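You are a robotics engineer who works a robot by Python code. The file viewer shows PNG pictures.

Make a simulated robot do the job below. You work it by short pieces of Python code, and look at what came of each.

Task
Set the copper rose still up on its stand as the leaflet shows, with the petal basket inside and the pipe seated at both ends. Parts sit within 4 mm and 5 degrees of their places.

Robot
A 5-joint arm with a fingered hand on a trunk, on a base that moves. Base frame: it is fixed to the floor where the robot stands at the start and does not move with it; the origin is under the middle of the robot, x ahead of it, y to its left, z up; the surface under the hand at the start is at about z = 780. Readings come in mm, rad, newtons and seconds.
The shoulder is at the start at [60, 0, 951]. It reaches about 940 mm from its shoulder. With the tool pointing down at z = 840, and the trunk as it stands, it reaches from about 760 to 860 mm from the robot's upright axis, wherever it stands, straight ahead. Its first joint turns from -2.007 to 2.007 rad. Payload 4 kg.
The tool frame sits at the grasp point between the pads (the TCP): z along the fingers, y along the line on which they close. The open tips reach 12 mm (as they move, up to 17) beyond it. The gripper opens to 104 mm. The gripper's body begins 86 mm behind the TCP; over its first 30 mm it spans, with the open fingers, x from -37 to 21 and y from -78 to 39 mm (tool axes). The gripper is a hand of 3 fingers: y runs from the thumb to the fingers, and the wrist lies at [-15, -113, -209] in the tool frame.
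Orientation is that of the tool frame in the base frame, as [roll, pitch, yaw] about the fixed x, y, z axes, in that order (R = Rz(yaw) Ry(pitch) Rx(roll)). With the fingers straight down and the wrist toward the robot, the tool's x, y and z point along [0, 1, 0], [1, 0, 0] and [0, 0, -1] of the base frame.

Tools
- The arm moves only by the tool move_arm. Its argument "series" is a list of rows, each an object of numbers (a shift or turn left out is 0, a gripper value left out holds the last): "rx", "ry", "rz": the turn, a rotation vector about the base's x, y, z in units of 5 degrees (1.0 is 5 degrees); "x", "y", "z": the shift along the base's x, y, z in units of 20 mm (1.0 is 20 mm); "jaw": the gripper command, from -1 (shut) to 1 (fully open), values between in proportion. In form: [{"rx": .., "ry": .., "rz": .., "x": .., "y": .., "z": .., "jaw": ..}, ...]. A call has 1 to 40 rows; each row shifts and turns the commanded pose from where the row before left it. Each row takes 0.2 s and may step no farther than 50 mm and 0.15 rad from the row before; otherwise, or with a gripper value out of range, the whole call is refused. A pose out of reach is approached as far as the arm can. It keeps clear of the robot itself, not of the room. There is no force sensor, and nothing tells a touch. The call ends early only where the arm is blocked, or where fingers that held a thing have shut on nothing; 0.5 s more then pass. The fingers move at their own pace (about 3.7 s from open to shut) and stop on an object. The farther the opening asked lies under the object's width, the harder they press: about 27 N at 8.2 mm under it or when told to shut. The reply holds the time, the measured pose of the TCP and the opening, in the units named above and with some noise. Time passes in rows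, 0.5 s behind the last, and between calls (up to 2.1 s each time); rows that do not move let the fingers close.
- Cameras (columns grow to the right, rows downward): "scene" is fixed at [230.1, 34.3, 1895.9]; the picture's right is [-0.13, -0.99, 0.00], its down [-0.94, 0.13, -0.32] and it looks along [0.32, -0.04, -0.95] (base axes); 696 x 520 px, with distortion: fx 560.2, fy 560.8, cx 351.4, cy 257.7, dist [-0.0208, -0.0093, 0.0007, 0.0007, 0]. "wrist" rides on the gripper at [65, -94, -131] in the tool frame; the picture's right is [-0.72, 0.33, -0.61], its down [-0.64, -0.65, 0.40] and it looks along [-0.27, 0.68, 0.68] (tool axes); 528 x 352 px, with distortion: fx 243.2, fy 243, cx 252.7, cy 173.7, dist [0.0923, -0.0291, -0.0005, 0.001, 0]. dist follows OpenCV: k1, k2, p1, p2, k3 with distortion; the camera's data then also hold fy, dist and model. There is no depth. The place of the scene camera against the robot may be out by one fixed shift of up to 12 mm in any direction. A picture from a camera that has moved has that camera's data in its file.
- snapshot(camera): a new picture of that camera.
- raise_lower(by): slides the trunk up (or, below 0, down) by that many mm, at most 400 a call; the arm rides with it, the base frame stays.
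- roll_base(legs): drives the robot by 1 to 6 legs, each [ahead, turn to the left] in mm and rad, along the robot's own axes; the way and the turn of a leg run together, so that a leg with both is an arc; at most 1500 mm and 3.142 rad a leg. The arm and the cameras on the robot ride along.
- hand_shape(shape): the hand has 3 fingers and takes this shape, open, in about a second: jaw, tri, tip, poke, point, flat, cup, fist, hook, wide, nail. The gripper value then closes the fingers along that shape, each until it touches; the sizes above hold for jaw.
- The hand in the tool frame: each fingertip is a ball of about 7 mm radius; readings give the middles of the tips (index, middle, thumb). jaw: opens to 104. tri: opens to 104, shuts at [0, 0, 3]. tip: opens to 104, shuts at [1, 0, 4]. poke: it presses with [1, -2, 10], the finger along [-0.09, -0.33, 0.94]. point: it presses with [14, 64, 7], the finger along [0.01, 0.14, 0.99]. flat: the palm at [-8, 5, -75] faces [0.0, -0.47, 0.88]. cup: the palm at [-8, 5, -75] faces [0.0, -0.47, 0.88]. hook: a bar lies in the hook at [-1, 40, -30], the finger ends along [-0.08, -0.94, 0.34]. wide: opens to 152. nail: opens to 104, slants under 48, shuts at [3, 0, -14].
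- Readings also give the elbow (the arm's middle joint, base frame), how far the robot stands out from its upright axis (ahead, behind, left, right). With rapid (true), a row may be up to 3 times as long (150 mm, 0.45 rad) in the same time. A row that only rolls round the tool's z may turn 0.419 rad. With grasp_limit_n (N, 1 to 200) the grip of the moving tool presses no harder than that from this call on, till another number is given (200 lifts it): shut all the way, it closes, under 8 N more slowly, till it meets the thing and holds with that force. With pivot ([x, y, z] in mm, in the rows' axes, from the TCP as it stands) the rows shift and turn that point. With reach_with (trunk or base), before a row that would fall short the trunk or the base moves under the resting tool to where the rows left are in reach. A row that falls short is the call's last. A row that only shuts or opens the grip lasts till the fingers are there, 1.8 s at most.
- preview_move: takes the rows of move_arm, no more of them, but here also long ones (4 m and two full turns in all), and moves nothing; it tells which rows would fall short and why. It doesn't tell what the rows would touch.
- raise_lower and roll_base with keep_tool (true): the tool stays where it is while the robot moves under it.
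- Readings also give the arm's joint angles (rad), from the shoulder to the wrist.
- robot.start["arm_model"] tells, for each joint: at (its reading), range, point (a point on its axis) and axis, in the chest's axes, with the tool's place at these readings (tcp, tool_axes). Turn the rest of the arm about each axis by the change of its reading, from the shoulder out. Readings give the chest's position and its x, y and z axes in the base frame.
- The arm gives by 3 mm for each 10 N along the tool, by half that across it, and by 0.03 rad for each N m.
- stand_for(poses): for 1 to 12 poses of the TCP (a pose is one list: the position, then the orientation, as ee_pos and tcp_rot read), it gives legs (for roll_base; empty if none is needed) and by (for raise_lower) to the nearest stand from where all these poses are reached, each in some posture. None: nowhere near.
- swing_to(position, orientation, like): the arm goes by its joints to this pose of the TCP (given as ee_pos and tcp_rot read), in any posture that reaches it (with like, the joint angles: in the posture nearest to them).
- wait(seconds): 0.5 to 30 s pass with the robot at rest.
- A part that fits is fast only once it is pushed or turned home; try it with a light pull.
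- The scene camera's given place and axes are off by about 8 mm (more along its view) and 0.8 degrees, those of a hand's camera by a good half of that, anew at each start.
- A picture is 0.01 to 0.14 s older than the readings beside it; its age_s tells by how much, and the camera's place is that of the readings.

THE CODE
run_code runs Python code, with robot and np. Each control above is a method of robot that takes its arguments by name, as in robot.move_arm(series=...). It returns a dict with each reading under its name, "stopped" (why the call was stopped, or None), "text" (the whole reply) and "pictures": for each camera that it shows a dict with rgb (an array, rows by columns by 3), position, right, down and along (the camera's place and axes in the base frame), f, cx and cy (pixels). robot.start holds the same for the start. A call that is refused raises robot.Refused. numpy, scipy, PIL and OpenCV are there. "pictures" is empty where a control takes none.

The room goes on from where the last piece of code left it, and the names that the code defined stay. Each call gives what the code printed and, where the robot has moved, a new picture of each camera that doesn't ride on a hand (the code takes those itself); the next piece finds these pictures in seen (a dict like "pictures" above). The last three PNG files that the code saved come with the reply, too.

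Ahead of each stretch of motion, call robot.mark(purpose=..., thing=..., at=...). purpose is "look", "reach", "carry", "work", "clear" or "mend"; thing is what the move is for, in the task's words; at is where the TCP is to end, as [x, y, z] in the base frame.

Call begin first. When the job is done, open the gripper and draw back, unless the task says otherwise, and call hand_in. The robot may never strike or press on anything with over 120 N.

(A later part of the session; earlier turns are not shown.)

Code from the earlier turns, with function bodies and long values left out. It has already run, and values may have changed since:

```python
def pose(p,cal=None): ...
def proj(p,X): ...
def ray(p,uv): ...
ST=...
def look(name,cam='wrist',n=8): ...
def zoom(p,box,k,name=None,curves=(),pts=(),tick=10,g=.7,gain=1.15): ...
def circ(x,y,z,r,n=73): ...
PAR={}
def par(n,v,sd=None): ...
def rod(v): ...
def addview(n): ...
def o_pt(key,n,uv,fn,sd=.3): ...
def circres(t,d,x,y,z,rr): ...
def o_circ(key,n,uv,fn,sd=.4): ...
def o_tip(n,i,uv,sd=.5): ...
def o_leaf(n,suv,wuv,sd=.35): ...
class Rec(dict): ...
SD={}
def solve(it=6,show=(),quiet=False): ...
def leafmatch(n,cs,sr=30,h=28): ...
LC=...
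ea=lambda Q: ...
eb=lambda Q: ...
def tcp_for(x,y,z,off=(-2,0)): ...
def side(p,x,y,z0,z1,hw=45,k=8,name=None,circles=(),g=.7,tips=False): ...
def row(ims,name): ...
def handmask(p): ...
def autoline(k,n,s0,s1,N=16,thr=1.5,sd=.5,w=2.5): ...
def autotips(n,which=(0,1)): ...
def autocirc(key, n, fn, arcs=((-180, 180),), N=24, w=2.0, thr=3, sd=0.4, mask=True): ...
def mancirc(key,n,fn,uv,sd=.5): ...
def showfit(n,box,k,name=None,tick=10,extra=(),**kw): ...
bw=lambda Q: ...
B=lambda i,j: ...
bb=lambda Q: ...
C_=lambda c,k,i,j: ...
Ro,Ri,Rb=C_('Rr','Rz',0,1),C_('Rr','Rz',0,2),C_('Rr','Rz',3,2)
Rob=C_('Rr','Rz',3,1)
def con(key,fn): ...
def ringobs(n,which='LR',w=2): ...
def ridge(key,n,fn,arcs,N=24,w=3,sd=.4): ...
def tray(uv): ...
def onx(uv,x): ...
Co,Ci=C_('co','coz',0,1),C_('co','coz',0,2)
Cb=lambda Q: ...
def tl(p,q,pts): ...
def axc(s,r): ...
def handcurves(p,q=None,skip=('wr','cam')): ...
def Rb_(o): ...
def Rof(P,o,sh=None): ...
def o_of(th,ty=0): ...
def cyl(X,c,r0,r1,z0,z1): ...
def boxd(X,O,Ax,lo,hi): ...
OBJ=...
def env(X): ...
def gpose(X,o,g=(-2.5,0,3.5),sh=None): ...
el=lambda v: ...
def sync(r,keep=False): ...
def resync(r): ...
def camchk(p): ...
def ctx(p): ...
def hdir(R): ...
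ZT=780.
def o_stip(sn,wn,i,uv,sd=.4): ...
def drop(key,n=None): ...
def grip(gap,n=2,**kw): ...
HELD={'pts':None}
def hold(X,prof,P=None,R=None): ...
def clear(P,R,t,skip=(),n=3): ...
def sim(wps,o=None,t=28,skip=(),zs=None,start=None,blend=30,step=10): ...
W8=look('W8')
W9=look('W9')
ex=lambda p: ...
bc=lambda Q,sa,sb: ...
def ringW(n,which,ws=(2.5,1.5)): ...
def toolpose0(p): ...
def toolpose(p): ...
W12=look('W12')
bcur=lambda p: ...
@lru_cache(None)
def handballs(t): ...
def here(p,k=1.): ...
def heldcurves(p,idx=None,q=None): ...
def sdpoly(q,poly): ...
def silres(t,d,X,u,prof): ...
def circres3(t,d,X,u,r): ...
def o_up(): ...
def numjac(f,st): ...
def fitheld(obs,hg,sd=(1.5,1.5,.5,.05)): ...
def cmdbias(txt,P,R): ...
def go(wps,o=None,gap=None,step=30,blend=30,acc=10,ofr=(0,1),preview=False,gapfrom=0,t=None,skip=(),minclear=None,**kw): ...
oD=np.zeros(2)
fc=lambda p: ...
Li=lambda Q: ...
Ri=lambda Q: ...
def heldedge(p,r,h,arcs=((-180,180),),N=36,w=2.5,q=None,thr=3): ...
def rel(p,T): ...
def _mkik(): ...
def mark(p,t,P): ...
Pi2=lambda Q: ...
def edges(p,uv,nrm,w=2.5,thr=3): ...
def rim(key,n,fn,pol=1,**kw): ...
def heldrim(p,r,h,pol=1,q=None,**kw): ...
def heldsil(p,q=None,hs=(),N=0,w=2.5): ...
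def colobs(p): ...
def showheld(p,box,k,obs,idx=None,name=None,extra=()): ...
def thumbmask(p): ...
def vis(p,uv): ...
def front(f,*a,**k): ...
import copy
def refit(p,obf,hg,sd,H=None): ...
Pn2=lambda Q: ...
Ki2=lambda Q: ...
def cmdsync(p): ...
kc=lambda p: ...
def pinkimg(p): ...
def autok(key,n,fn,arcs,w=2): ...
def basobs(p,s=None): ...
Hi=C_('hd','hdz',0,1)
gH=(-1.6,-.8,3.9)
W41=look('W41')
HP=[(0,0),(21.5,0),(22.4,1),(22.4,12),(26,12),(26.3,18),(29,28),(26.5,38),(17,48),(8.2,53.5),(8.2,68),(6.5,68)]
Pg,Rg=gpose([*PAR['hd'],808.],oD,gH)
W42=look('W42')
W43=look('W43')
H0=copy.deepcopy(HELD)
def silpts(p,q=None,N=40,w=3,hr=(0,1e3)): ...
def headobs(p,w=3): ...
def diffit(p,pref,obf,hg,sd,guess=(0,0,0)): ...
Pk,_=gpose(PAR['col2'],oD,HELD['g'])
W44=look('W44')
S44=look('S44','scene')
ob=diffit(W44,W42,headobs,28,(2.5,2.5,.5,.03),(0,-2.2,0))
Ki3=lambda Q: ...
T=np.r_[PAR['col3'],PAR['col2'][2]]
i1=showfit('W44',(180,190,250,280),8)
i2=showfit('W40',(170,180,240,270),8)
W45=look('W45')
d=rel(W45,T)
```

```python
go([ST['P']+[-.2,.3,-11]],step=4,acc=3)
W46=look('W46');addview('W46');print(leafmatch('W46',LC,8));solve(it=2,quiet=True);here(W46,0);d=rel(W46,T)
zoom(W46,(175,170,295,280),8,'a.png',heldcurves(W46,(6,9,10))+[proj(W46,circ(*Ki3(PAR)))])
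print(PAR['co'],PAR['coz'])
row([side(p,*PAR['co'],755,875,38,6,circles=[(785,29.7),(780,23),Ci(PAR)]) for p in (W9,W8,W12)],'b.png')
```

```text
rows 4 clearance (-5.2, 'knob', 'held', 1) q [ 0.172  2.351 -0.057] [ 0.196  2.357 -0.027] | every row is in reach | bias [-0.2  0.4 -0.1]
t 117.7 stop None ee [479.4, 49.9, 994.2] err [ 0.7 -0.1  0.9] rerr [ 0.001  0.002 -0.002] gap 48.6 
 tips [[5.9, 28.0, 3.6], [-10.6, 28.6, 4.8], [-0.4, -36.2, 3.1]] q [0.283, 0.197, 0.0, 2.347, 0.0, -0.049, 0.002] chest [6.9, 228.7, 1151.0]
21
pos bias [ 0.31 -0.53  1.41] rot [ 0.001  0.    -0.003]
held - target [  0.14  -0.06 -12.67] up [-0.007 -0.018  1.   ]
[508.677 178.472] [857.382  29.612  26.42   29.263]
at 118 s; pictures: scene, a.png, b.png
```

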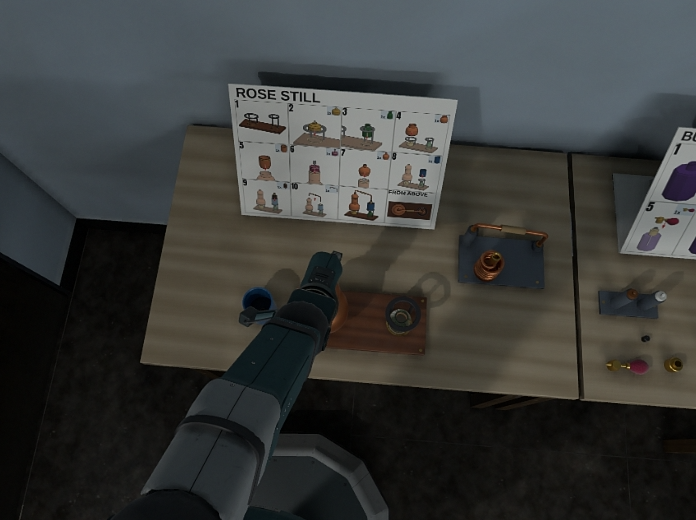

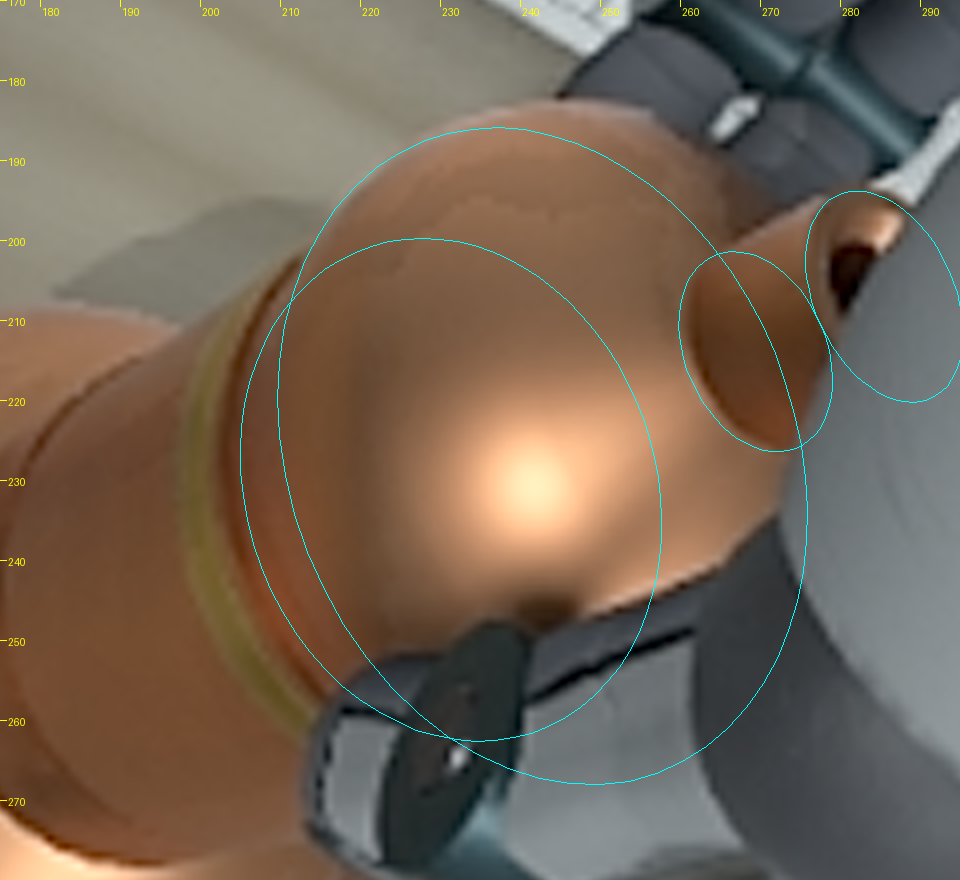

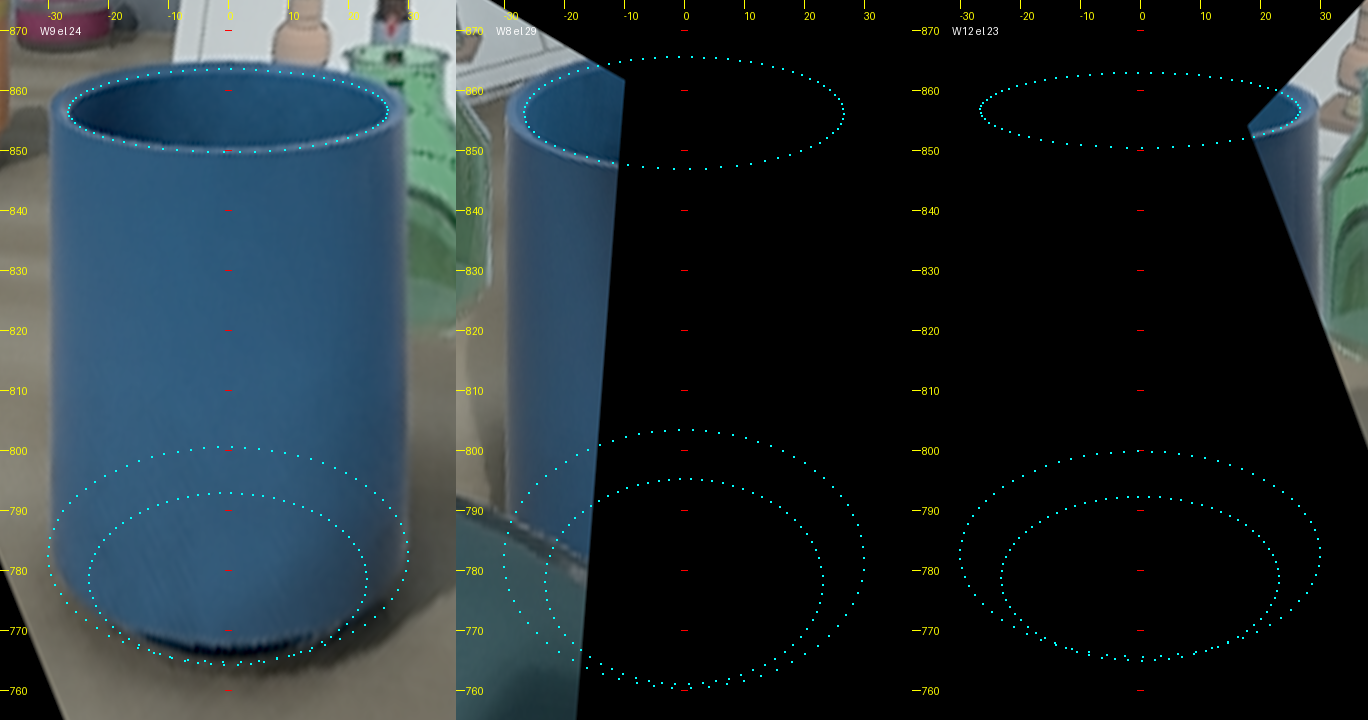

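```python
HELD['pts']=None;del OBJ['knob'];c=PAR['col3'].copy();OBJ['column']=(c,0,26.5,929,975);OBJ['head']=(c,0,29,975,1003);OBJ['head2']=(c,0,20,1003,1014);OBJ['headneck']=(c,0,8.3,1003,1031);OBJ['cooler']=(PAR['co'].copy(),0,29.7,780,858)
mark('clear','onion head',ST['P']+[0,0,62])
grip(72,1)
go([ST['P']+[-2,1,62]],step=25,acc=9,minclear=2)
W47=look('W47');addview('W47');print(leafmatch('W47',LC,8))
gC=(-1.6,-2,3.9);Pg,Rg=gpose([*PAR['co'],845.],oD,gC);mark('reach','blue cooler',Pg)
go([[500,160,1055],Pg+[0,0,120],Pg+[0,0,32]],gap=78,blend=[50,40],step=35,minclear=5)
W48=look('W48');addview('W48');S48=look('S48','scene');addview('S48');print(leafmatch('W48',LC,8));rim('Ci','W48',Ci,N=36);rim('Ci','W9',Ci,N=30);rim('Ci','S0',Ci)
par('hd2',[*c,1028.5]);Hi2=lambda Q:(*Q['hd2'],Q['hdz'][1])
for w in (3,2):
    front(rim,'Hi2','W47',Hi2,N=14,w=w);rim('Hi2','S48',Hi2,N=12,w=w*.7);solve(it=2,quiet=True)
print(PAR['co'],PAR['coz'],PAR['hd2'],SD['hd2']);here(W48,0)
row([showfit('W47',(160,180,275,290),6),showfit('W48',(170,170,295,290),5),showfit('S48',(295,265,355,340),8)],'a.png')
```

```text
t 118.8 stop None ee [480.0, 49.0, 992.2] err [ 1.3 -1.  -1.1] rerr [ 0.003  0.002 -0.001] gap 71.8 
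 tips [[7.5, 42.8, 3.8], [-11.0, 42.7, 4.8], [-0.2, -45.0, 3.0]] q [0.283, 0.204, 0.0, 2.349, 0.0, -0.054, 0.002] chest [7.3, 228.4, 1150.8]
rows 6 clearance (3.2, 'head', 'thumb', 0) q [ 0.041  2.315 -0.046] [0.187 2.355 0.14 ] | every row is in reach | bias [-0.5  0.  -0.1]
t 120.3 stop None ee [477.1, 51.9, 1054.2] err [ 0.4  0.9 -1.1] rerr [ 0.003  0.002 -0.001] gap 71.5 
 tips [[7.5, 42.8, 3.8], [-11.0, 42.7, 4.8], [0.1, -44.4, 3.5]] q [0.279, 0.047, 0.0, 2.309, 0.0, 0.143, 0.003] chest [7.3, 228.5, 1150.9]
23
rows 12 clearance (15.7, 'cooler', 'thumb', 11) q [ 0.024  2.317 -0.391] [0.536 2.369 0.14 ] | every row is in reach | bias [ 0.  -0.  -0.5]
t 123.0 stop None ee [509.4, 181.2, 880.9] err [-1.5  1.4  0. ] rerr [ 0.002 -0.002 -0.002] gap 77.3 
 tips [[6.0, 47.1, 4.4], [-10.8, 46.3, 3.5], [-0.1, -46.7, 3.1]] q [-0.021, 0.538, 0.0, 2.351, 0.0, -0.394, 0.003] chest [7.4, 228.5, 1150.9]
15
[508.75  178.437] [857.505  29.542  26.269  29.189] [ 473.328   50.108 1029.251] [0.376 0.416 0.781]
pos bias [-0.12  1.03 -0.28] rot [ 0.003 -0.002 -0.004]
at 123 s; pictures: scene, a.png
```

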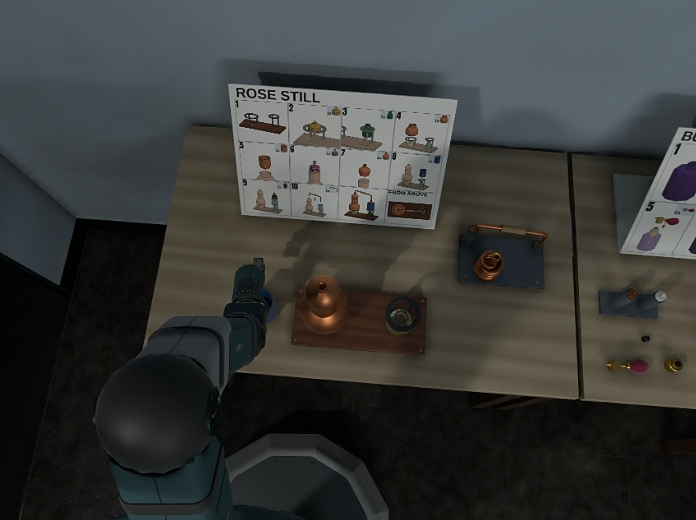

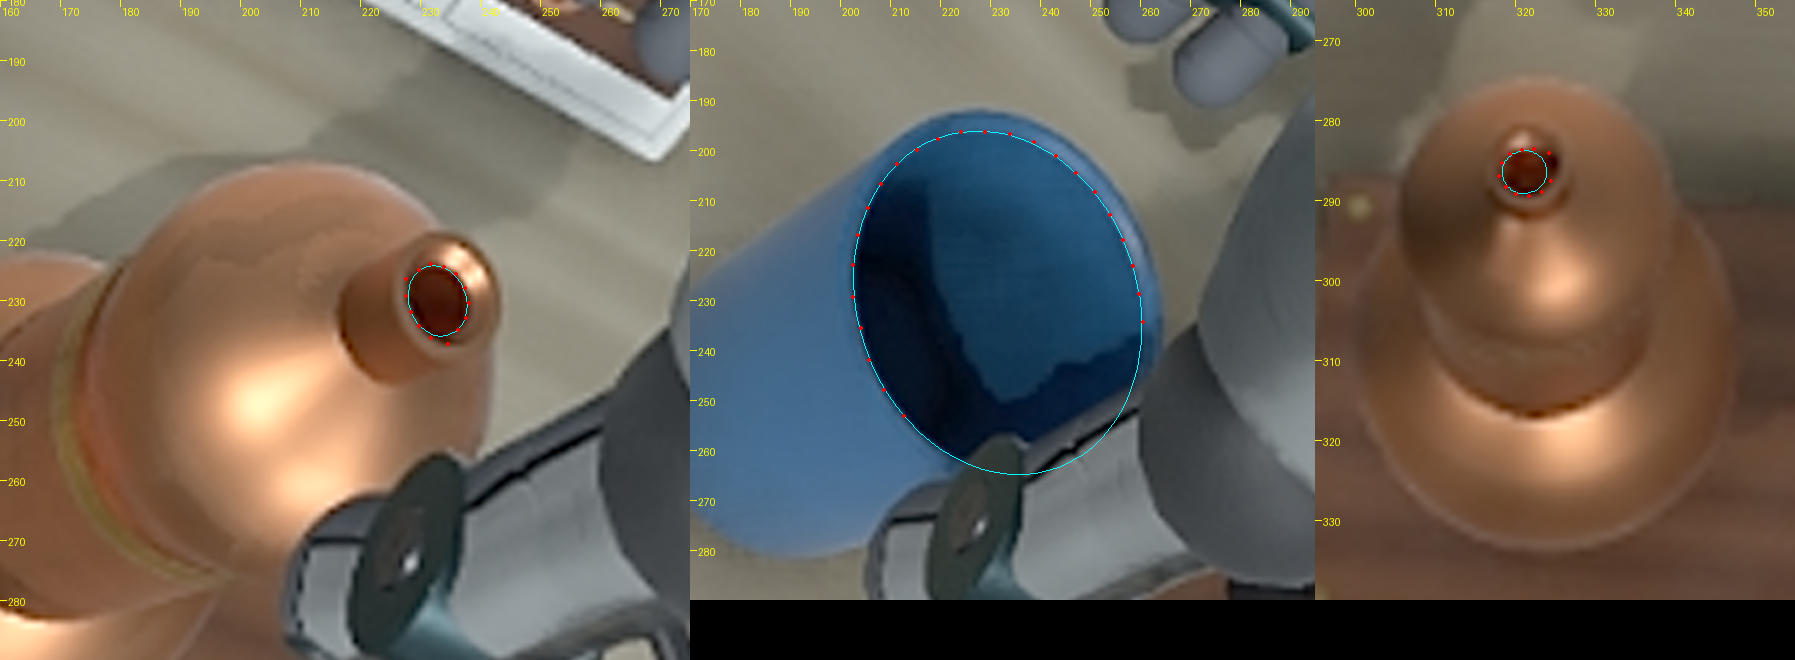

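```python
Pg,Rg=gpose([*PAR['co'],845.],oD,gC)
go([Pg-[0,.5,0]],step=14,acc=6,minclear=4)
W49=look('W49');addview('W49');leafmatch('W49',LC,8);front(rim,'Ci','W49',Ci,N=36);solve(it=2,quiet=True);here(W49,0)
grip(0,1,grasp_limit_n=15)
W50=look('W50');addview('W50')
CP=[(0,0),(22,0),(23.7,2),(23.7,8),(29.6,8),(29.6,77.5),(26.3,77.5)]
hold(np.r_[PAR['co'],ZT],CP,*toolpose(W49));H0=copy.deepcopy(HELD)
def coobs(p): return [(p,p,(26.3,77.5),heldrim(p,26.3,77.5,w=3),.4),(p,p,'sil',np.r_[heldsil(p,hs=[(29.6,14,70,-1),(29.6,14,40,1)]),heldedge(p,29.6,8,[(-75,75)],w=2.5)],.4)]
ob=diffit(W50,W49,coobs,65,(2,2,.4,.02));showheld(W50,(165,160,305,290),7,ob,(4,6),'a.png')
del OBJ['cooler']
T=np.r_[PAR['Rr'],PAR['Rz'][0]];Pk,_=gpose(T,oD,HELD['g'])
wp=[ST['P']+[0,0,70],[605,95,985],[555,-60,995],Pk+[0,0,38],Pk+[0,0,8]]
_=go(wp,blend=[35,60,60,22],step=33,acc=7,skip=['table'],preview=True)
sim(wp,t=35,blend=[35,60,60,22],step=30)
```

```text
rows 5 clearance (6.9, 'cooler', 'thumb', 4) q [ 0.545  2.326 -0.471] [ 0.641  2.349 -0.398] | every row is in reach | bias [-0.8  0.3 -0.9]
t 124.4 stop None ee [510.8, 179.3, 846.0] err [-0.1  0.  -2.9] rerr [ 0.001 -0.003 -0.001] gap 77.3 
 tips [[6.0, 47.1, 4.4], [-10.8, 46.3, 3.5], [-0.1, -46.7, 3.1]] q [-0.019, 0.649, 0.0, 2.325, 0.0, -0.482, 0.002] chest [7.4, 228.5, 1150.9]
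pos bias [-1.05  0.27 -1.85] rot [ 0.001 -0.002 -0.002]
t 126.0 stop None ee [510.6, 179.2, 846.1] err [-0.3 -0.1 -2.8] rerr [ 0.002 -0.003 -0.001] gap 51.4 
 tips [[6.2, 31.7, 3.9], [-12.5, 32.0, 4.5], [-0.3, -35.8, 2.8]] q [-0.019, 0.649, 0.0, 2.325, 0.0, -0.482, 0.002] chest [7.3, 228.5, 1150.9]
held shift [-0.746  0.66   0.011] lean deg [ 0.092 -0.436] dr [ 0.239 -0.277] +- [0.27 0.3  0.37] [0.2 0.2] rms 1.23 g [-2.129 -2.254 67.035] u [ 0.003  0.01  -1.   ]
held shift [-0.873  0.756  0.054] lean deg [ 0.124 -0.331] dr [ 0.17  -0.171] +- [0.26 0.29 0.37] [0.2 0.2] rms 0.78 g [-2.291 -2.231 66.992] u [ 0.003  0.008 -1.   ]
held shift [-0.726 -0.875  0.126] lean deg [ 0.148 -0.67 ] dr [ 0.247 -0.052] +- [0.26 0.31 0.39] [0.2 0.2] rms 1.25 g [-2.173 -0.984 66.919] u [ 0.004  0.014 -1.   ]
held shift [-0.297 -0.969  0.098] lean deg [ 0.081 -0.689] dr [ 0.117 -0.528] +- [0.27 0.31 0.39] [0.2 0.3] rms 0.98 g [-1.667 -0.911 66.948] u [ 0.003  0.014 -1.   ]
=> moved [ 0.624  1.32  -0.044] lean [-0.042  0.358  0.002]
rows 20 clearance (8.2, 'ringR', 'held', 19) q [ 0.328  1.984 -0.462] [0.628 2.353 0.075] | every row is in reach | bias [ 0.1  0.3 -0.7]
[511. 179. 874.] [ 0.56  2.35 -0.41] [(26.1, 'table', 'held'), (45.2, 'board', 'held')]
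[513. 177. 903.] [ 0.47  2.35 -0.33] [(54.9, 'table', 'held'), (55.6, 'pot', 'held')]
[525. 167. 927.] [ 0.42  2.32 -0.24] [(50.0, 'pot', 'held'), (54.2, 'ringL', 'held')]
[543. 150. 942.] [ 0.41  2.25 -0.16] [(44.3, 'pot', 'held'), (55.9, 'ringL', 'held')]
[562. 133. 955.] [ 0.41  2.18 -0.09] [(44.1, 'pot', 'held'), (63.5, 'head', 'held')]
[580. 114. 968.] [ 0.42  2.1  -0.03] [(47.6, 'pot', 'held'), (58.7, 'head', 'thumb')]
[591.  89. 979.] [0.43 2.04 0.02] [(50.1, 'pot', 'held'), (51.8, 'head', 'thumb')]
[592.  61. 986.] [0.44 2.01 0.05] [(42.1, 'head', 'thumb'), (49.5, 'pot', 'held')]
[585.  33. 989.] [0.44 2.   0.06] [(32.5, 'head', 'thumb'), (41.4, 'head2', 'thumb')]
[576.   6. 991.] [0.44 1.99 0.07] [(30.1, 'head', 'thumb'), (38.6, 'head2', 'thumb')]
[566. -21. 992.] [0.44 1.98 0.08] [(36.5, 'head', 'thumb'), (44.6, 'head2', 'thumb')]
[550. -45. 993.] [0.43 2.   0.07] [(45.3, 'head', 'thumb'), (53.2, 'head2', 'thumb')]
[528. -64. 992.] [0.41 2.03 0.06] [(54.2, 'head', 'thumb'), (56.3, 'ringR', 'held')]
[501. -76. 991.] [0.38 2.09 0.03] [(43.4, 'ringR', 'held'), (43.6, 'postR-1', 'held')]
[474. -85. 988.] [0.34 2.15 0.  ] [(40.4, 'ringR', 'held'), (40.5, 'postR-1', 'held')]
[448. -92. 980.] [ 0.33  2.21 -0.04] [(31.8, 'ringR', 'held'), (32.0, 'postR-1', 'held')]
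[443. -94. 956.] [ 0.39  2.22 -0.11] [(8.2, 'ringR', 'held'), (9.5, 'postR1', 'held')]
at 126 s; pictures: scene, a.png
```

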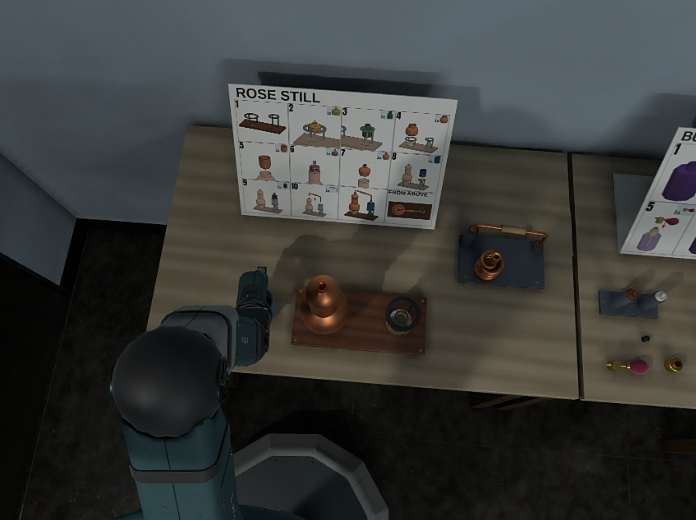

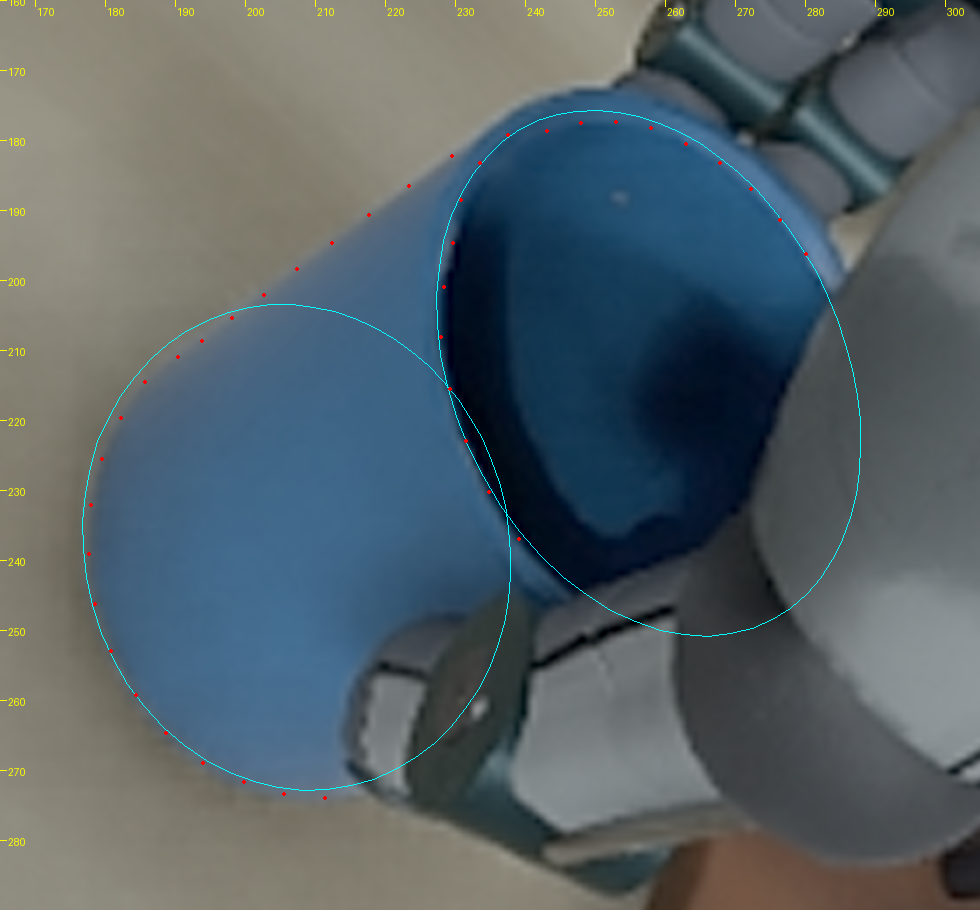

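```python
print(T,Pk,ST['P'],wp)
mark('carry','blue cooler',Pk-[0,0,8])
r=go(wp,blend=[35,60,60,22],step=33,acc=7,skip=['table'],minclear=5)
W51=look('W51');addview('W51')
from PIL import Image
Image.fromarray(W51['rgb']).resize((1056,704),Image.LANCZOS).save('w51.png')
```

```text
[443.102 -94.425 880.771] [443.372 -93.789 947.778] [510.931 179.279 848.9  ] [array([510.931, 179.279, 918.9  ]), [605, 95, 985], [555, -60, 995], array([443.372, -93.789, 985.778]), array([443.372, -93.789, 955.778])]
rows 20 clearance (8.2, 'ringR', 'held', 19) q [ 0.328  1.984 -0.462] [0.628 2.353 0.075] | every row is in reach | bias [ 0.1  0.3 -0.7]
t 130.4 stop None ee [442.4, -94.6, 954.0] err [-1.  -0.8 -1.8] rerr [ 0.002  0.003 -0.003] gap 50.4 
 tips [[6.2, 31.7, 3.9], [-11.2, 31.7, 4.1], [0.9, -35.5, 2.7]] q [0.583, 0.391, 0.0, 2.213, 0.0, -0.106, -0.002] chest [7.5, 228.1, 1150.9]
Traceback (most recent call last):
  File "code73", line 6, in <module>
    Image.fromarray(W51['rgb']).resize((1056,704),Image.LANCZOS).save('w51.png')
    ~~~~~~~~~~~~~~~^^^^^^^^^^^^
TypeError: Cannot handle this data type: (1, 1, 3), <f8
at 130 s; pictures: scene
```

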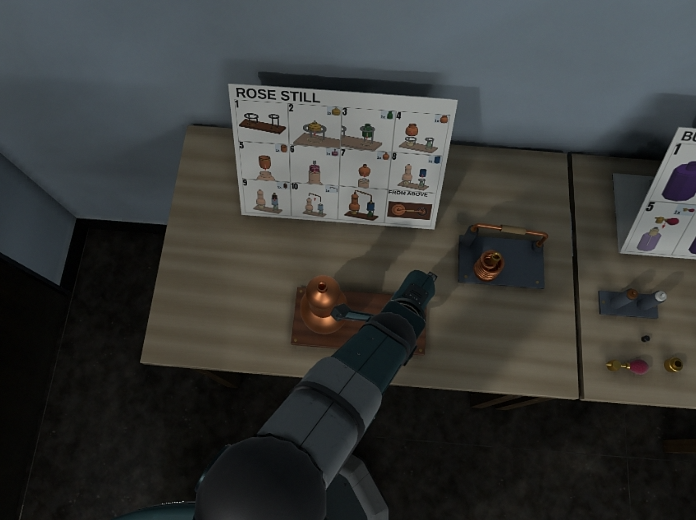

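```python
import inspect
Image.fromarray(np.clip(W51['rgb'],0,255).astype('uint8')).resize((1056,704),Image.LANCZOS).save('w51.png')
```

```text
at 130 s; pictures: w51.png
```

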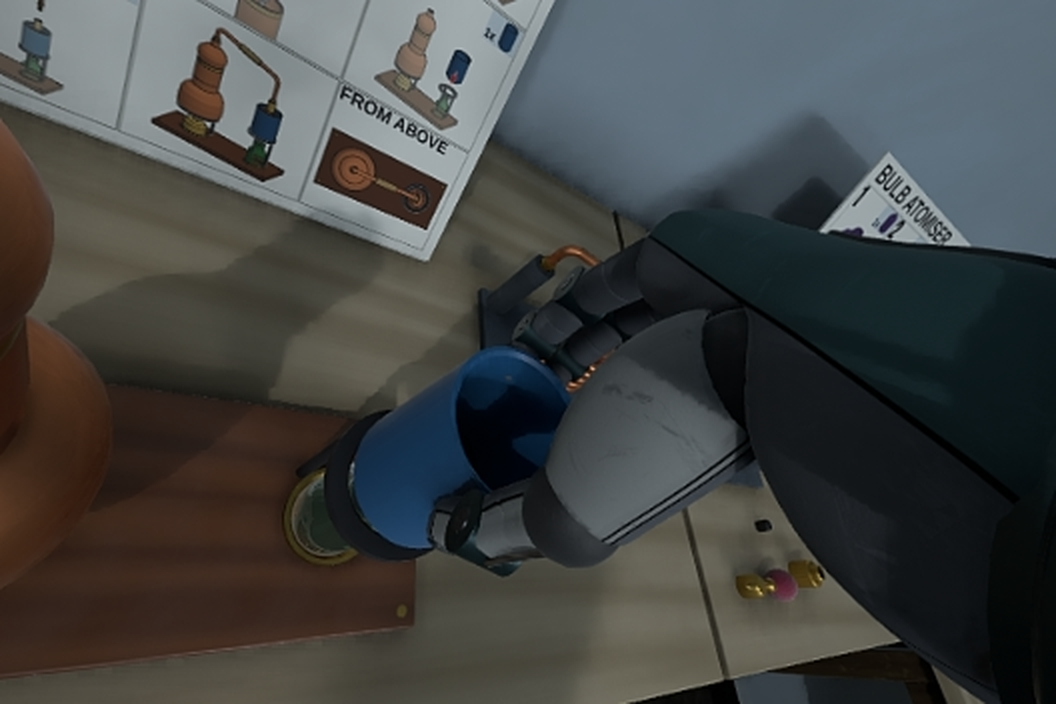

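```python
print(leafmatch('W51',LC,8));solve(it=4,quiet=True);ringW('W51','R');here(W51,0)
ob=diffit(W51,W49,coobs,65,(2,2,.4,.02))
T=np.array([*PAR['Rr'],PAR['Rz'][0]]);d=rel(W51,T)
a=showheld(W51,(130,160,310,300),6,ob,extra=[proj(W51,circ(*PAR['Rr'],PAR['Rz'][0],24.8))],name='a.png')
print({k:v for k,v in PAR.items() if not k.startswith('W') and len(np.atleast_1d(v))<4})
```

```text
8
pos bias [-0.69 -0.62  0.2 ] rot [ 0.005  0.004 -0.001]
held shift [-0.677  0.66   0.015] lean deg [ 0.076 -0.464] dr [ 0.234 -0.319] +- [0.26 0.29 0.37] [0.2 0.2] rms 1.21 g [-2.042 -2.285 67.031] u [ 0.003  0.01  -1.   ]
held shift [-0.81   0.751  0.059] lean deg [ 0.115 -0.321] dr [ 0.163 -0.18 ] +- [0.26 0.29 0.37] [0.2 0.2] rms 0.78 g [-2.219 -2.214 66.988] u [ 0.003  0.008 -1.   ]
held shift [-0.352 -0.353  0.039] lean deg [-0.79  -0.683] dr [0.317 0.031] +- [0.26 0.3  0.38] [0.3 0.3] rms 1.64 g [-0.734 -1.521 67.001] u [-0.013  0.014 -1.   ]
held shift [-0.101 -0.244  0.036] lean deg [-1.59  -0.516] dr [ 0.349 -0.467] +- [0.27 0.31 0.38] [0.3 0.2] rms 0.96 g [ 0.424 -1.44  66.988] u [-0.026  0.011 -1.   ]
=> moved [2.642 0.774 0.001] lean [-1.704  0.195  0.024]
held - target [-0.12  1.64  8.13] up [-0.011 -0.03   1.   ]
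{'leafsz': array([419.969, 297.407]), 'tipr': array([7.148, 7.5  ]), 'tipoff': array([ 0.103,  0.381, -0.323]), 'room': array([1107.281,  890.375,   83.818]), 'tW10': array([ 0.169, -0.035,  0.102]), 'tW11': array([ 0.365, -0.091,  0.27 ]), 'tW00': array([ 0.037,  0.578, -0.599]), 'tW01': array([ 0.112, -0.138,  0.209]), 'wick': array([567.983, 288.107, 823.31 ]), 'scr': array([536.313,  96.053, 794.222]), 'tW20': array([-0.244,  0.126, -0.202]), 'tW21': array([0.478, 0.095, 0.163]), 'bur': array([549.371, 370.657]), 'burb': array([782.646,  24.28 ]), 'L': array([475.176,  52.069]), 'Rr': array([443.172, -94.498]), 'fl': array([617.757, 138.801]), 'bras': array([795.107,  27.012,  24.516]), 'flz': array([841.202,  12.39 ,  10.   ]), 'co': array([508.741, 178.449]), 'col': array([733.405, 285.007]), 'tW50': array([-0.04 , -0.121,  0.094]), 'tW51': array([ 0.066, -0.162,  0.188]), 'bd': array([792.41 ,  58.973, 135.   ]), 'tW140': array([-0.357,  0.281, -0.414]), 'tW141': array([-0.147, -0.065, -0.028]), 'pot': array([ 424.463, -224.046]), 'potz': array([867.941,  23.263]), 'tW210': array([-0.23 , -0.073, -0.02 ]), 'tW211': array([-0.33 , -0.12 , -0.064]), 'ch': array([0.713, 0.678]), 'pot2': array([474.164,  51.71 , 929.012]), 'bas': array([920.951, 268.174]), 'col2': array([473.341,  51.106, 974.76 ]), 'hd': array([574.782, -83.645]), 'hdz': array([845.955,   4.546]), 'col3': array([474.325,  50.232]), 'hd2': array([ 473.343,   50.103, 1029.294])}
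at 130 s; pictures: a.png
```

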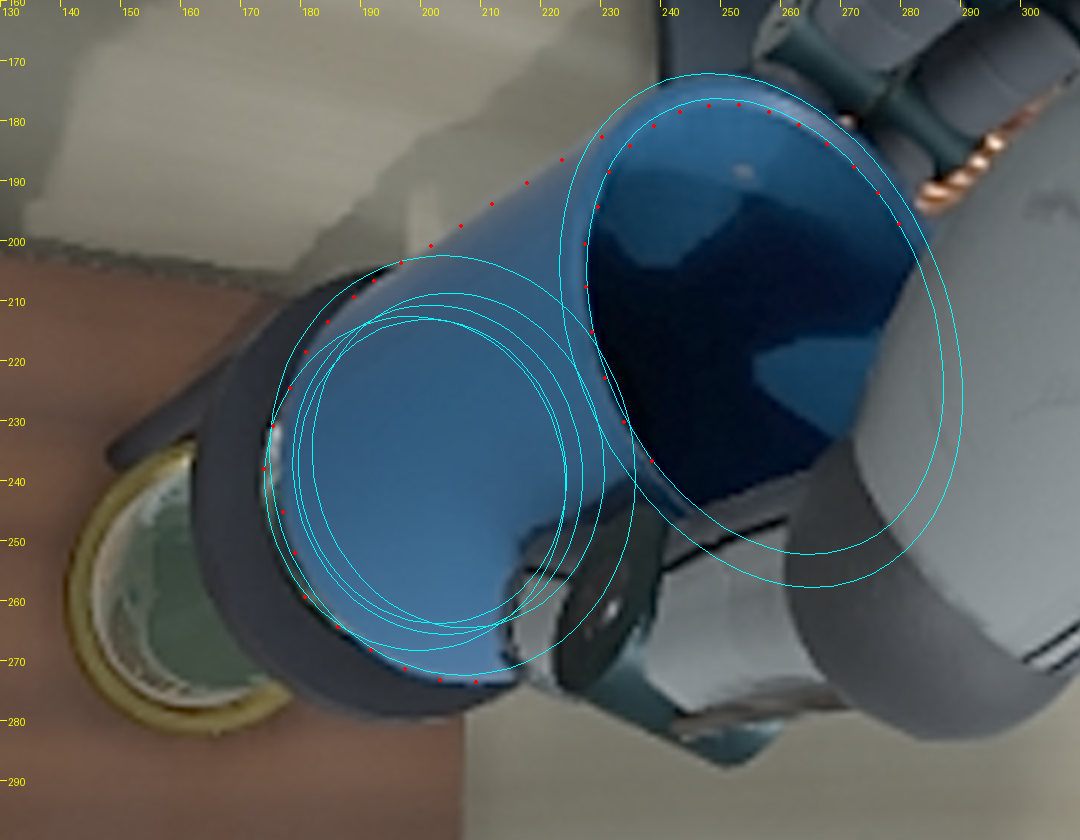

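```python
for _ in range(2): ob=refit(W51,coobs,65,(2,2,.4,.02))
d=rel(W51,T)
row([zoom(W49,(150,160,300,290),5),showheld(W51,(150,160,300,290),5,ob)],'a.png')
showfit('W51',(130,180,260,300),7,'b.png')
```

```text
held shift [-0.035 -0.188  0.15 ] lean deg [-1.492 -0.329] dr [ 0.228 -0.406] +- [0.27 0.33 0.41] [0.3 0.2] rms 1.16 g [ 0.379 -1.284 66.88 ] u [-0.025  0.008 -1.   ]
held shift [-0.123 -0.251  0.059] lean deg [-1.471 -0.345] dr [ 0.28  -0.447] +- [0.26 0.3  0.38] [0.3 0.3] rms 0.93 g [ 0.266 -1.239 66.972] u [-0.024  0.008 -1.   ]
held shift [-0.12  -0.238  0.065] lean deg [-1.49  -0.347] dr [ 0.288 -0.457] +- [0.26 0.31 0.38] [0.3 0.2] rms 0.91 g [ 0.292 -1.254 66.964] u [-0.025  0.008 -1.   ]
held shift [-0.109 -0.236  0.064] lean deg [-1.485 -0.367] dr [ 0.279 -0.469] +- [0.26 0.32 0.38] [0.3 0.2] rms 0.92 g [ 0.296 -1.279 66.966] u [-0.025  0.008 -1.   ]
held - target [-1.54  1.48  8.22] up [-0.006 -0.029  1.   ]
at 130 s; pictures: a.png, b.png
```

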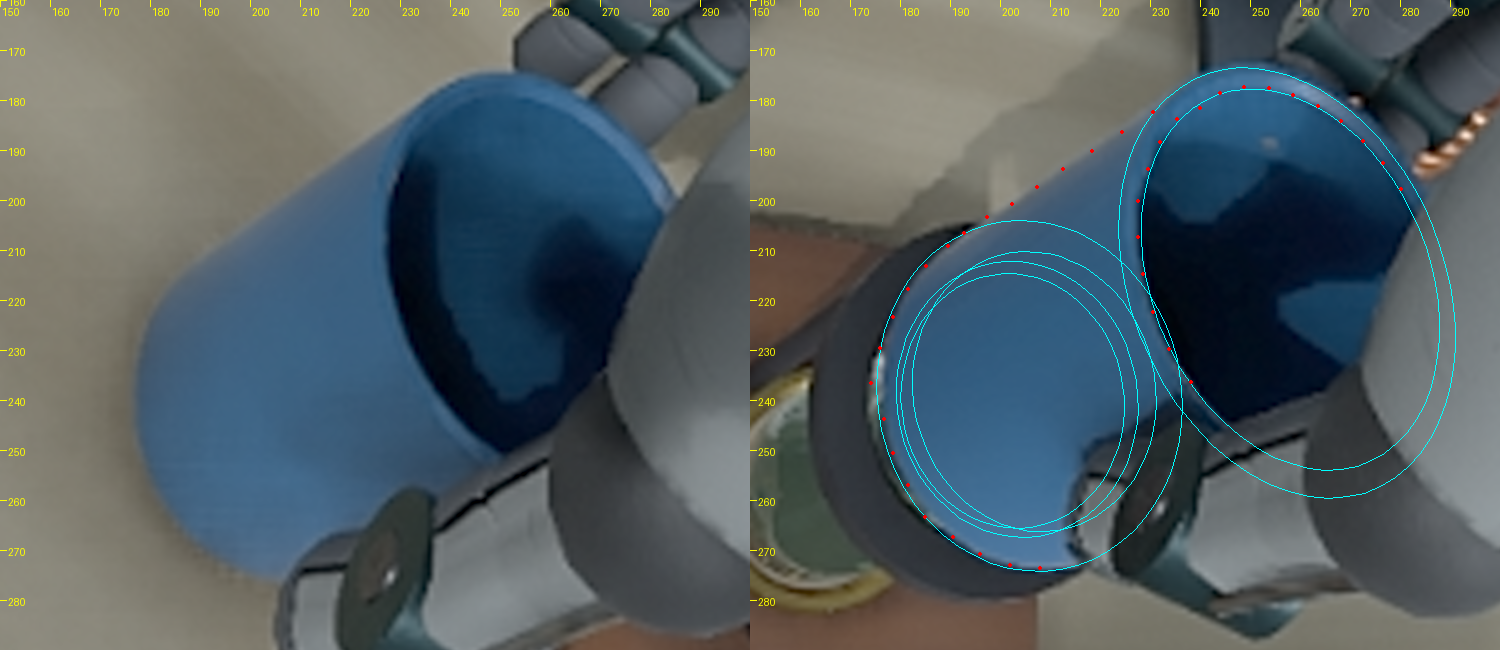

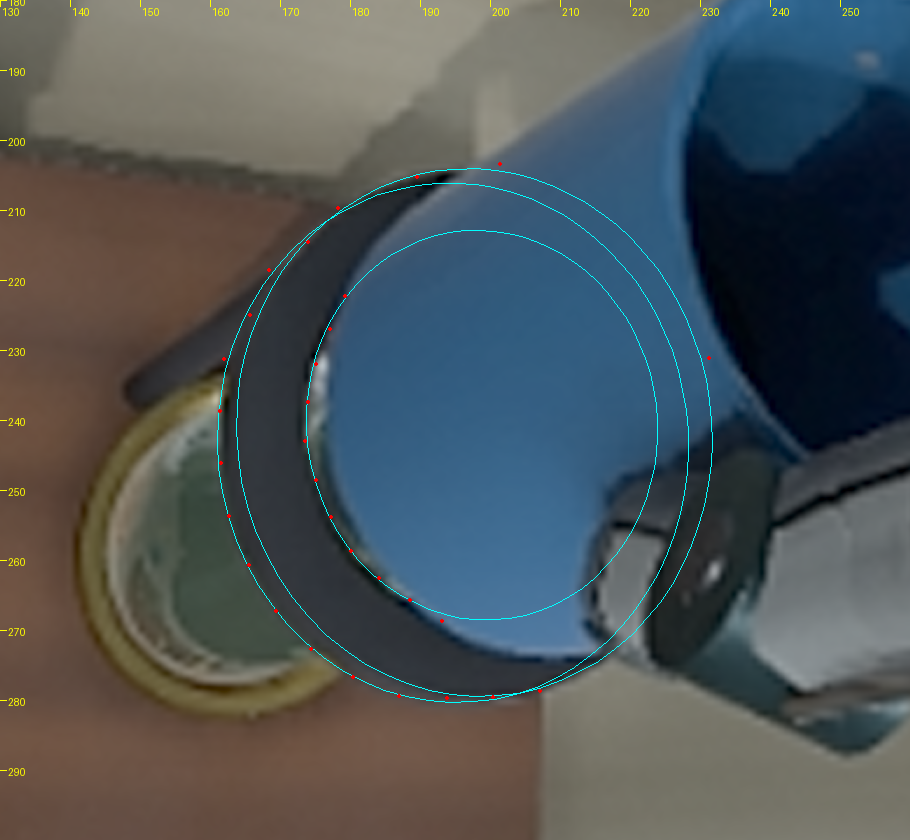

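```python
def blue(p):
    q=dict(p);b=np.clip((p['rgb'][...,2]-p['rgb'][...,0])*3,0,120);q['rgb']=np.repeat(b[...,None],3,2);return q
def coobs2(p): return [(p,p,(26.3,77.5),heldrim(p,26.3,77.5,w=3),.4),(p,p,'sil',np.r_[heldsil(p,hs=[(29.6,14,70,-1),(29.6,14,40,1)]),heldedge(blue(p),29.6,8,[(-75,75)],w=3)],.4)]
ob=diffit(W51,W49,coobs2,65,(2,2,.4,.02))
d=rel(W51,T)
showheld(W51,(150,160,300,290),6,ob,name='a.png')
print(HELD['prof'])
```

```text
held shift [-0.683  0.657  0.013] lean deg [ 0.088 -0.474] dr [ 0.236 -0.314] +- [0.27 0.29 0.37] [0.2 0.2] rms 1.21 g [-2.061 -2.294 67.033] u [ 0.003  0.01  -1.   ]
held shift [-0.811  0.753  0.063] lean deg [ 0.131 -0.33 ] dr [ 0.16  -0.182] +- [0.26 0.29 0.37] [0.2 0.2] rms 0.78 g [-2.237 -2.226 66.983] u [ 0.004  0.008 -1.   ]
held shift [-0.318 -0.269  0.063] lean deg [-1.035 -0.689] dr [ 0.352 -0.01 ] +- [0.28 0.31 0.38] [0.3 0.3] rms 1.86 g [-0.422 -1.612 66.973] u [-0.017  0.014 -1.   ]
held shift [-0.01  -0.043  0.181] lean deg [-1.756 -0.608] dr [ 0.384 -0.536] +- [0.3  0.35 0.43] [0.3 0.3] rms 1.13 g [ 0.703 -1.745 66.837] u [-0.029  0.013 -0.999]
=> moved [ 2.94   0.481 -0.146] lean [-1.886  0.277  0.03 ]
held - target [-0.14  2.06  8.28] up [-0.012 -0.033  0.999]
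[[ 0.   0. ]
 [22.   0. ]
 [23.7  2. ]
 [23.7  8. ]
 [29.6  8. ]
 [29.6 77.5]
 [26.3 77.5]]
at 130 s; pictures: a.png
```

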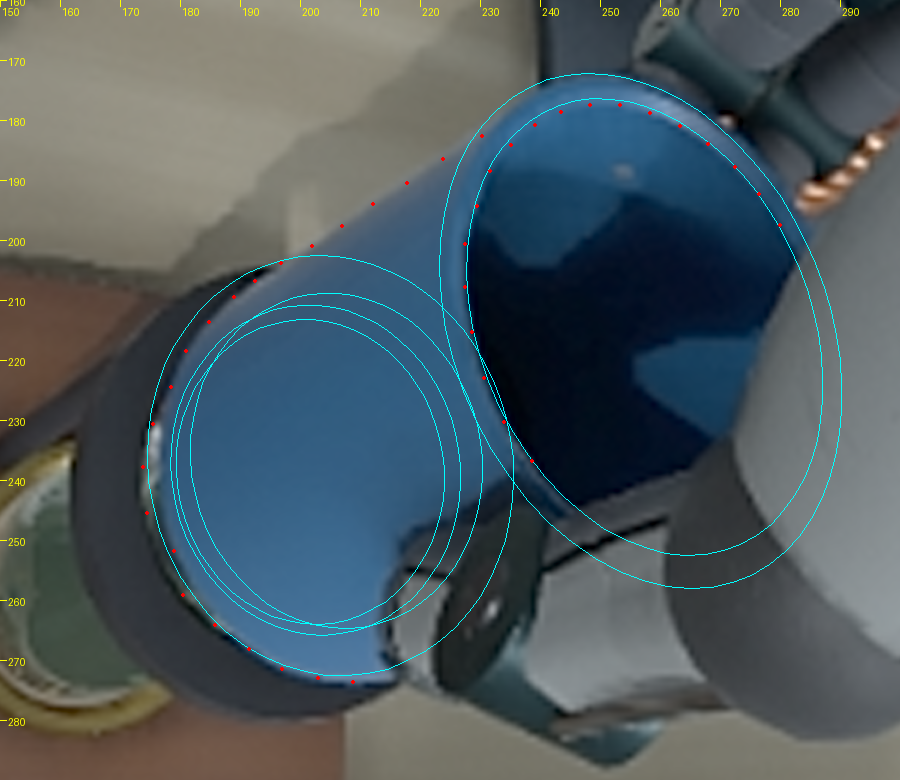

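```python
def chan(p,b):
    q=dict(p);q.pop('spl',None);q['rgb']=np.repeat(b[...,None],3,2);return q
def blue(p): return chan(p,np.clip((p['rgb'][...,2]-p['rgb'][...,0])*2,0,120))
ob=diffit(W51,W49,coobs2,65,(2,2,.4,.02))
d=rel(W51,T)
showheld(W51,(150,160,300,290),6,ob,name='a.png')
```

```text
held shift [-0.727  0.605 -0.01 ] lean deg [ 0.224 -0.39 ] dr [ 0.211 -0.27 ] +- [0.27 0.29 0.37] [0.2 0.2] rms 1.22 g [-2.259 -2.147 67.056] u [ 0.005  0.009 -1.   ]
held shift [-0.822  0.68   0.036] lean deg [ 0.242 -0.223] dr [ 0.121 -0.198] +- [0.25 0.29 0.37] [0.2 0.2] rms 0.74 g [-2.375 -2.032 67.011] u [ 0.005  0.006 -1.   ]
held shift [-0.196 -0.499 -0.008] lean deg [-0.74  -0.329] dr [ 0.13 -0.24] +- [0.25 0.29 0.37] [0.3 0.2] rms 1.34 g [-0.635 -0.973 67.054] u [-0.012  0.008 -1.   ]
held shift [-0.161 -0.427 -0.002] lean deg [-1.079 -0.244] dr [ 0.218 -0.381] +- [0.25 0.3  0.37] [0.3 0.2] rms 0.62 g [-0.216 -0.95  67.042] u [-0.018  0.006 -1.   ]
=> moved [2.158 1.083 0.031] lean [-1.32   0.021  0.014]
held - target [-0.21  1.07  8.1 ] up [-0.008 -0.023  1.   ]
at 130 s; pictures: a.png
```

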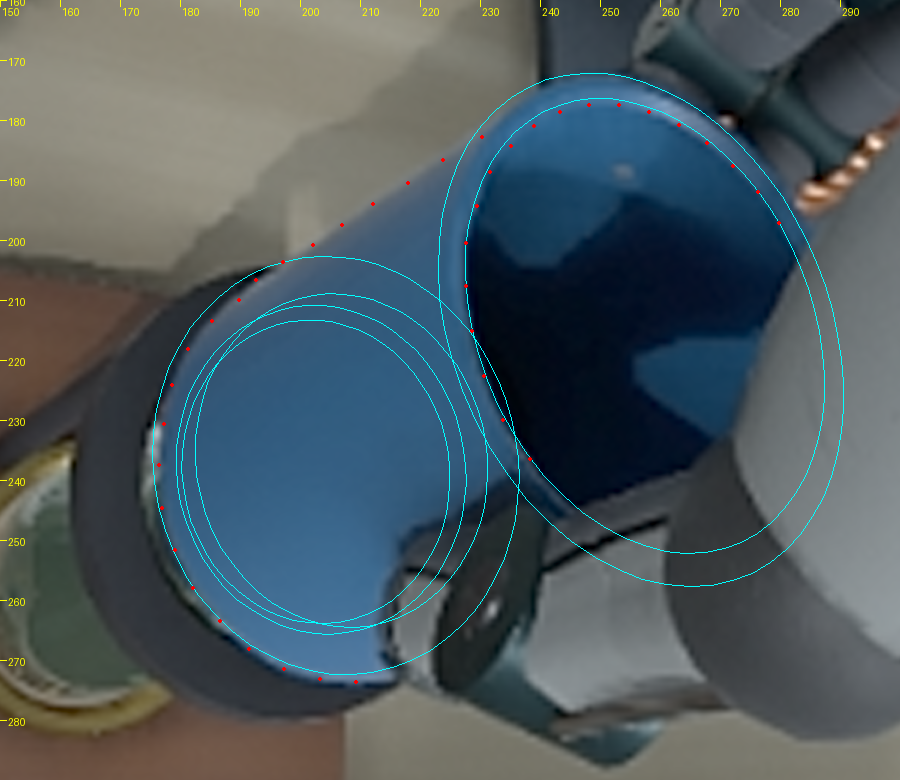

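```python
H1=copy.deepcopy(HELD)
c=np.array([.6,-1.,0]);P0=ST['P'].copy()
r=go([P0+c-[0,0,5],P0+c-[0,0,14]],blend=3,step=5,acc=3,skip=['table','ringR'])
W52=look('W52');addview('W52');print(leafmatch('W52',LC,8));solve(it=4,quiet=True)
for w in (2.5,1.5):
    autocirc('Ro','W52',Ro,[(-100,100)],w=1.2,N=36) if False else None
    autocirc('Rob','W52',Rob,[(-80,80)],w=w,N=36);solve(it=4,quiet=True)
here(W52,0);ob=diffit(W52,W49,coobs2,65,(2,2,.6,.02));d=rel(W52,T)
showheld(W52,(130,160,300,295),6,ob,name='a.png')
```

```text
rows 5 clearance (1.6, 'postR1', 'held', 4) q [ 0.391  2.217 -0.148] [ 0.426  2.22  -0.115] | every row is in reach | bias [-0.3 -0.  -0.9]
t 131.6 stop None ee [443.2, -94.9, 940.5] err [-0.8 -0.1 -1.3] rerr [0.002 0.003 0.001] gap 50.4 
 tips [[6.2, 31.7, 3.9], [-11.2, 31.7, 4.1], [0.9, -35.5, 2.7]] q [0.583, 0.431, 0.0, 2.211, 0.0, -0.143, 0.0] chest [7.4, 228.3, 1150.9]
6
pos bias [-0.66  0.67 -0.69] rot [ 0.003  0.004 -0.002]
held shift [-0.725  0.588 -0.027] lean deg [ 0.238 -0.361] dr [ 0.192 -0.28 ] +- [0.32 0.39 0.51] [0.2 0.3] rms 1.23 g [-2.273 -2.096 67.073] u [ 0.005  0.008 -1.   ]
held shift [-0.852  0.683  0.04 ] lean deg [ 0.286 -0.189] dr [ 0.107 -0.164] +- [0.31 0.39 0.51] [0.2 0.2] rms 0.78 g [-2.455 -1.997 67.007] u [ 0.006  0.005 -1.   ]
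held shift [-0.172 -0.502 -0.061] lean deg [-0.828 -0.319] dr [ 0.111 -0.25 ] +- [0.3  0.37 0.49] [0.3 0.2] rms 1.52 g [-0.511 -0.959 67.106] u [-0.013  0.008 -1.   ]
held shift [-0.166 -0.448 -0.023] lean deg [-1.084 -0.22 ] dr [ 0.206 -0.347] +- [0.31 0.39 0.51] [0.3 0.2] rms 0.5 g [-0.215 -0.901 67.064] u [-0.018  0.006 -1.   ]
=> moved [2.24  1.096 0.057] lean [-1.37   0.031  0.015]
held - target [ 0.51  1.27 -6.82] up [-0.009 -0.021  1.   ]
at 132 s; pictures: scene, a.png
```

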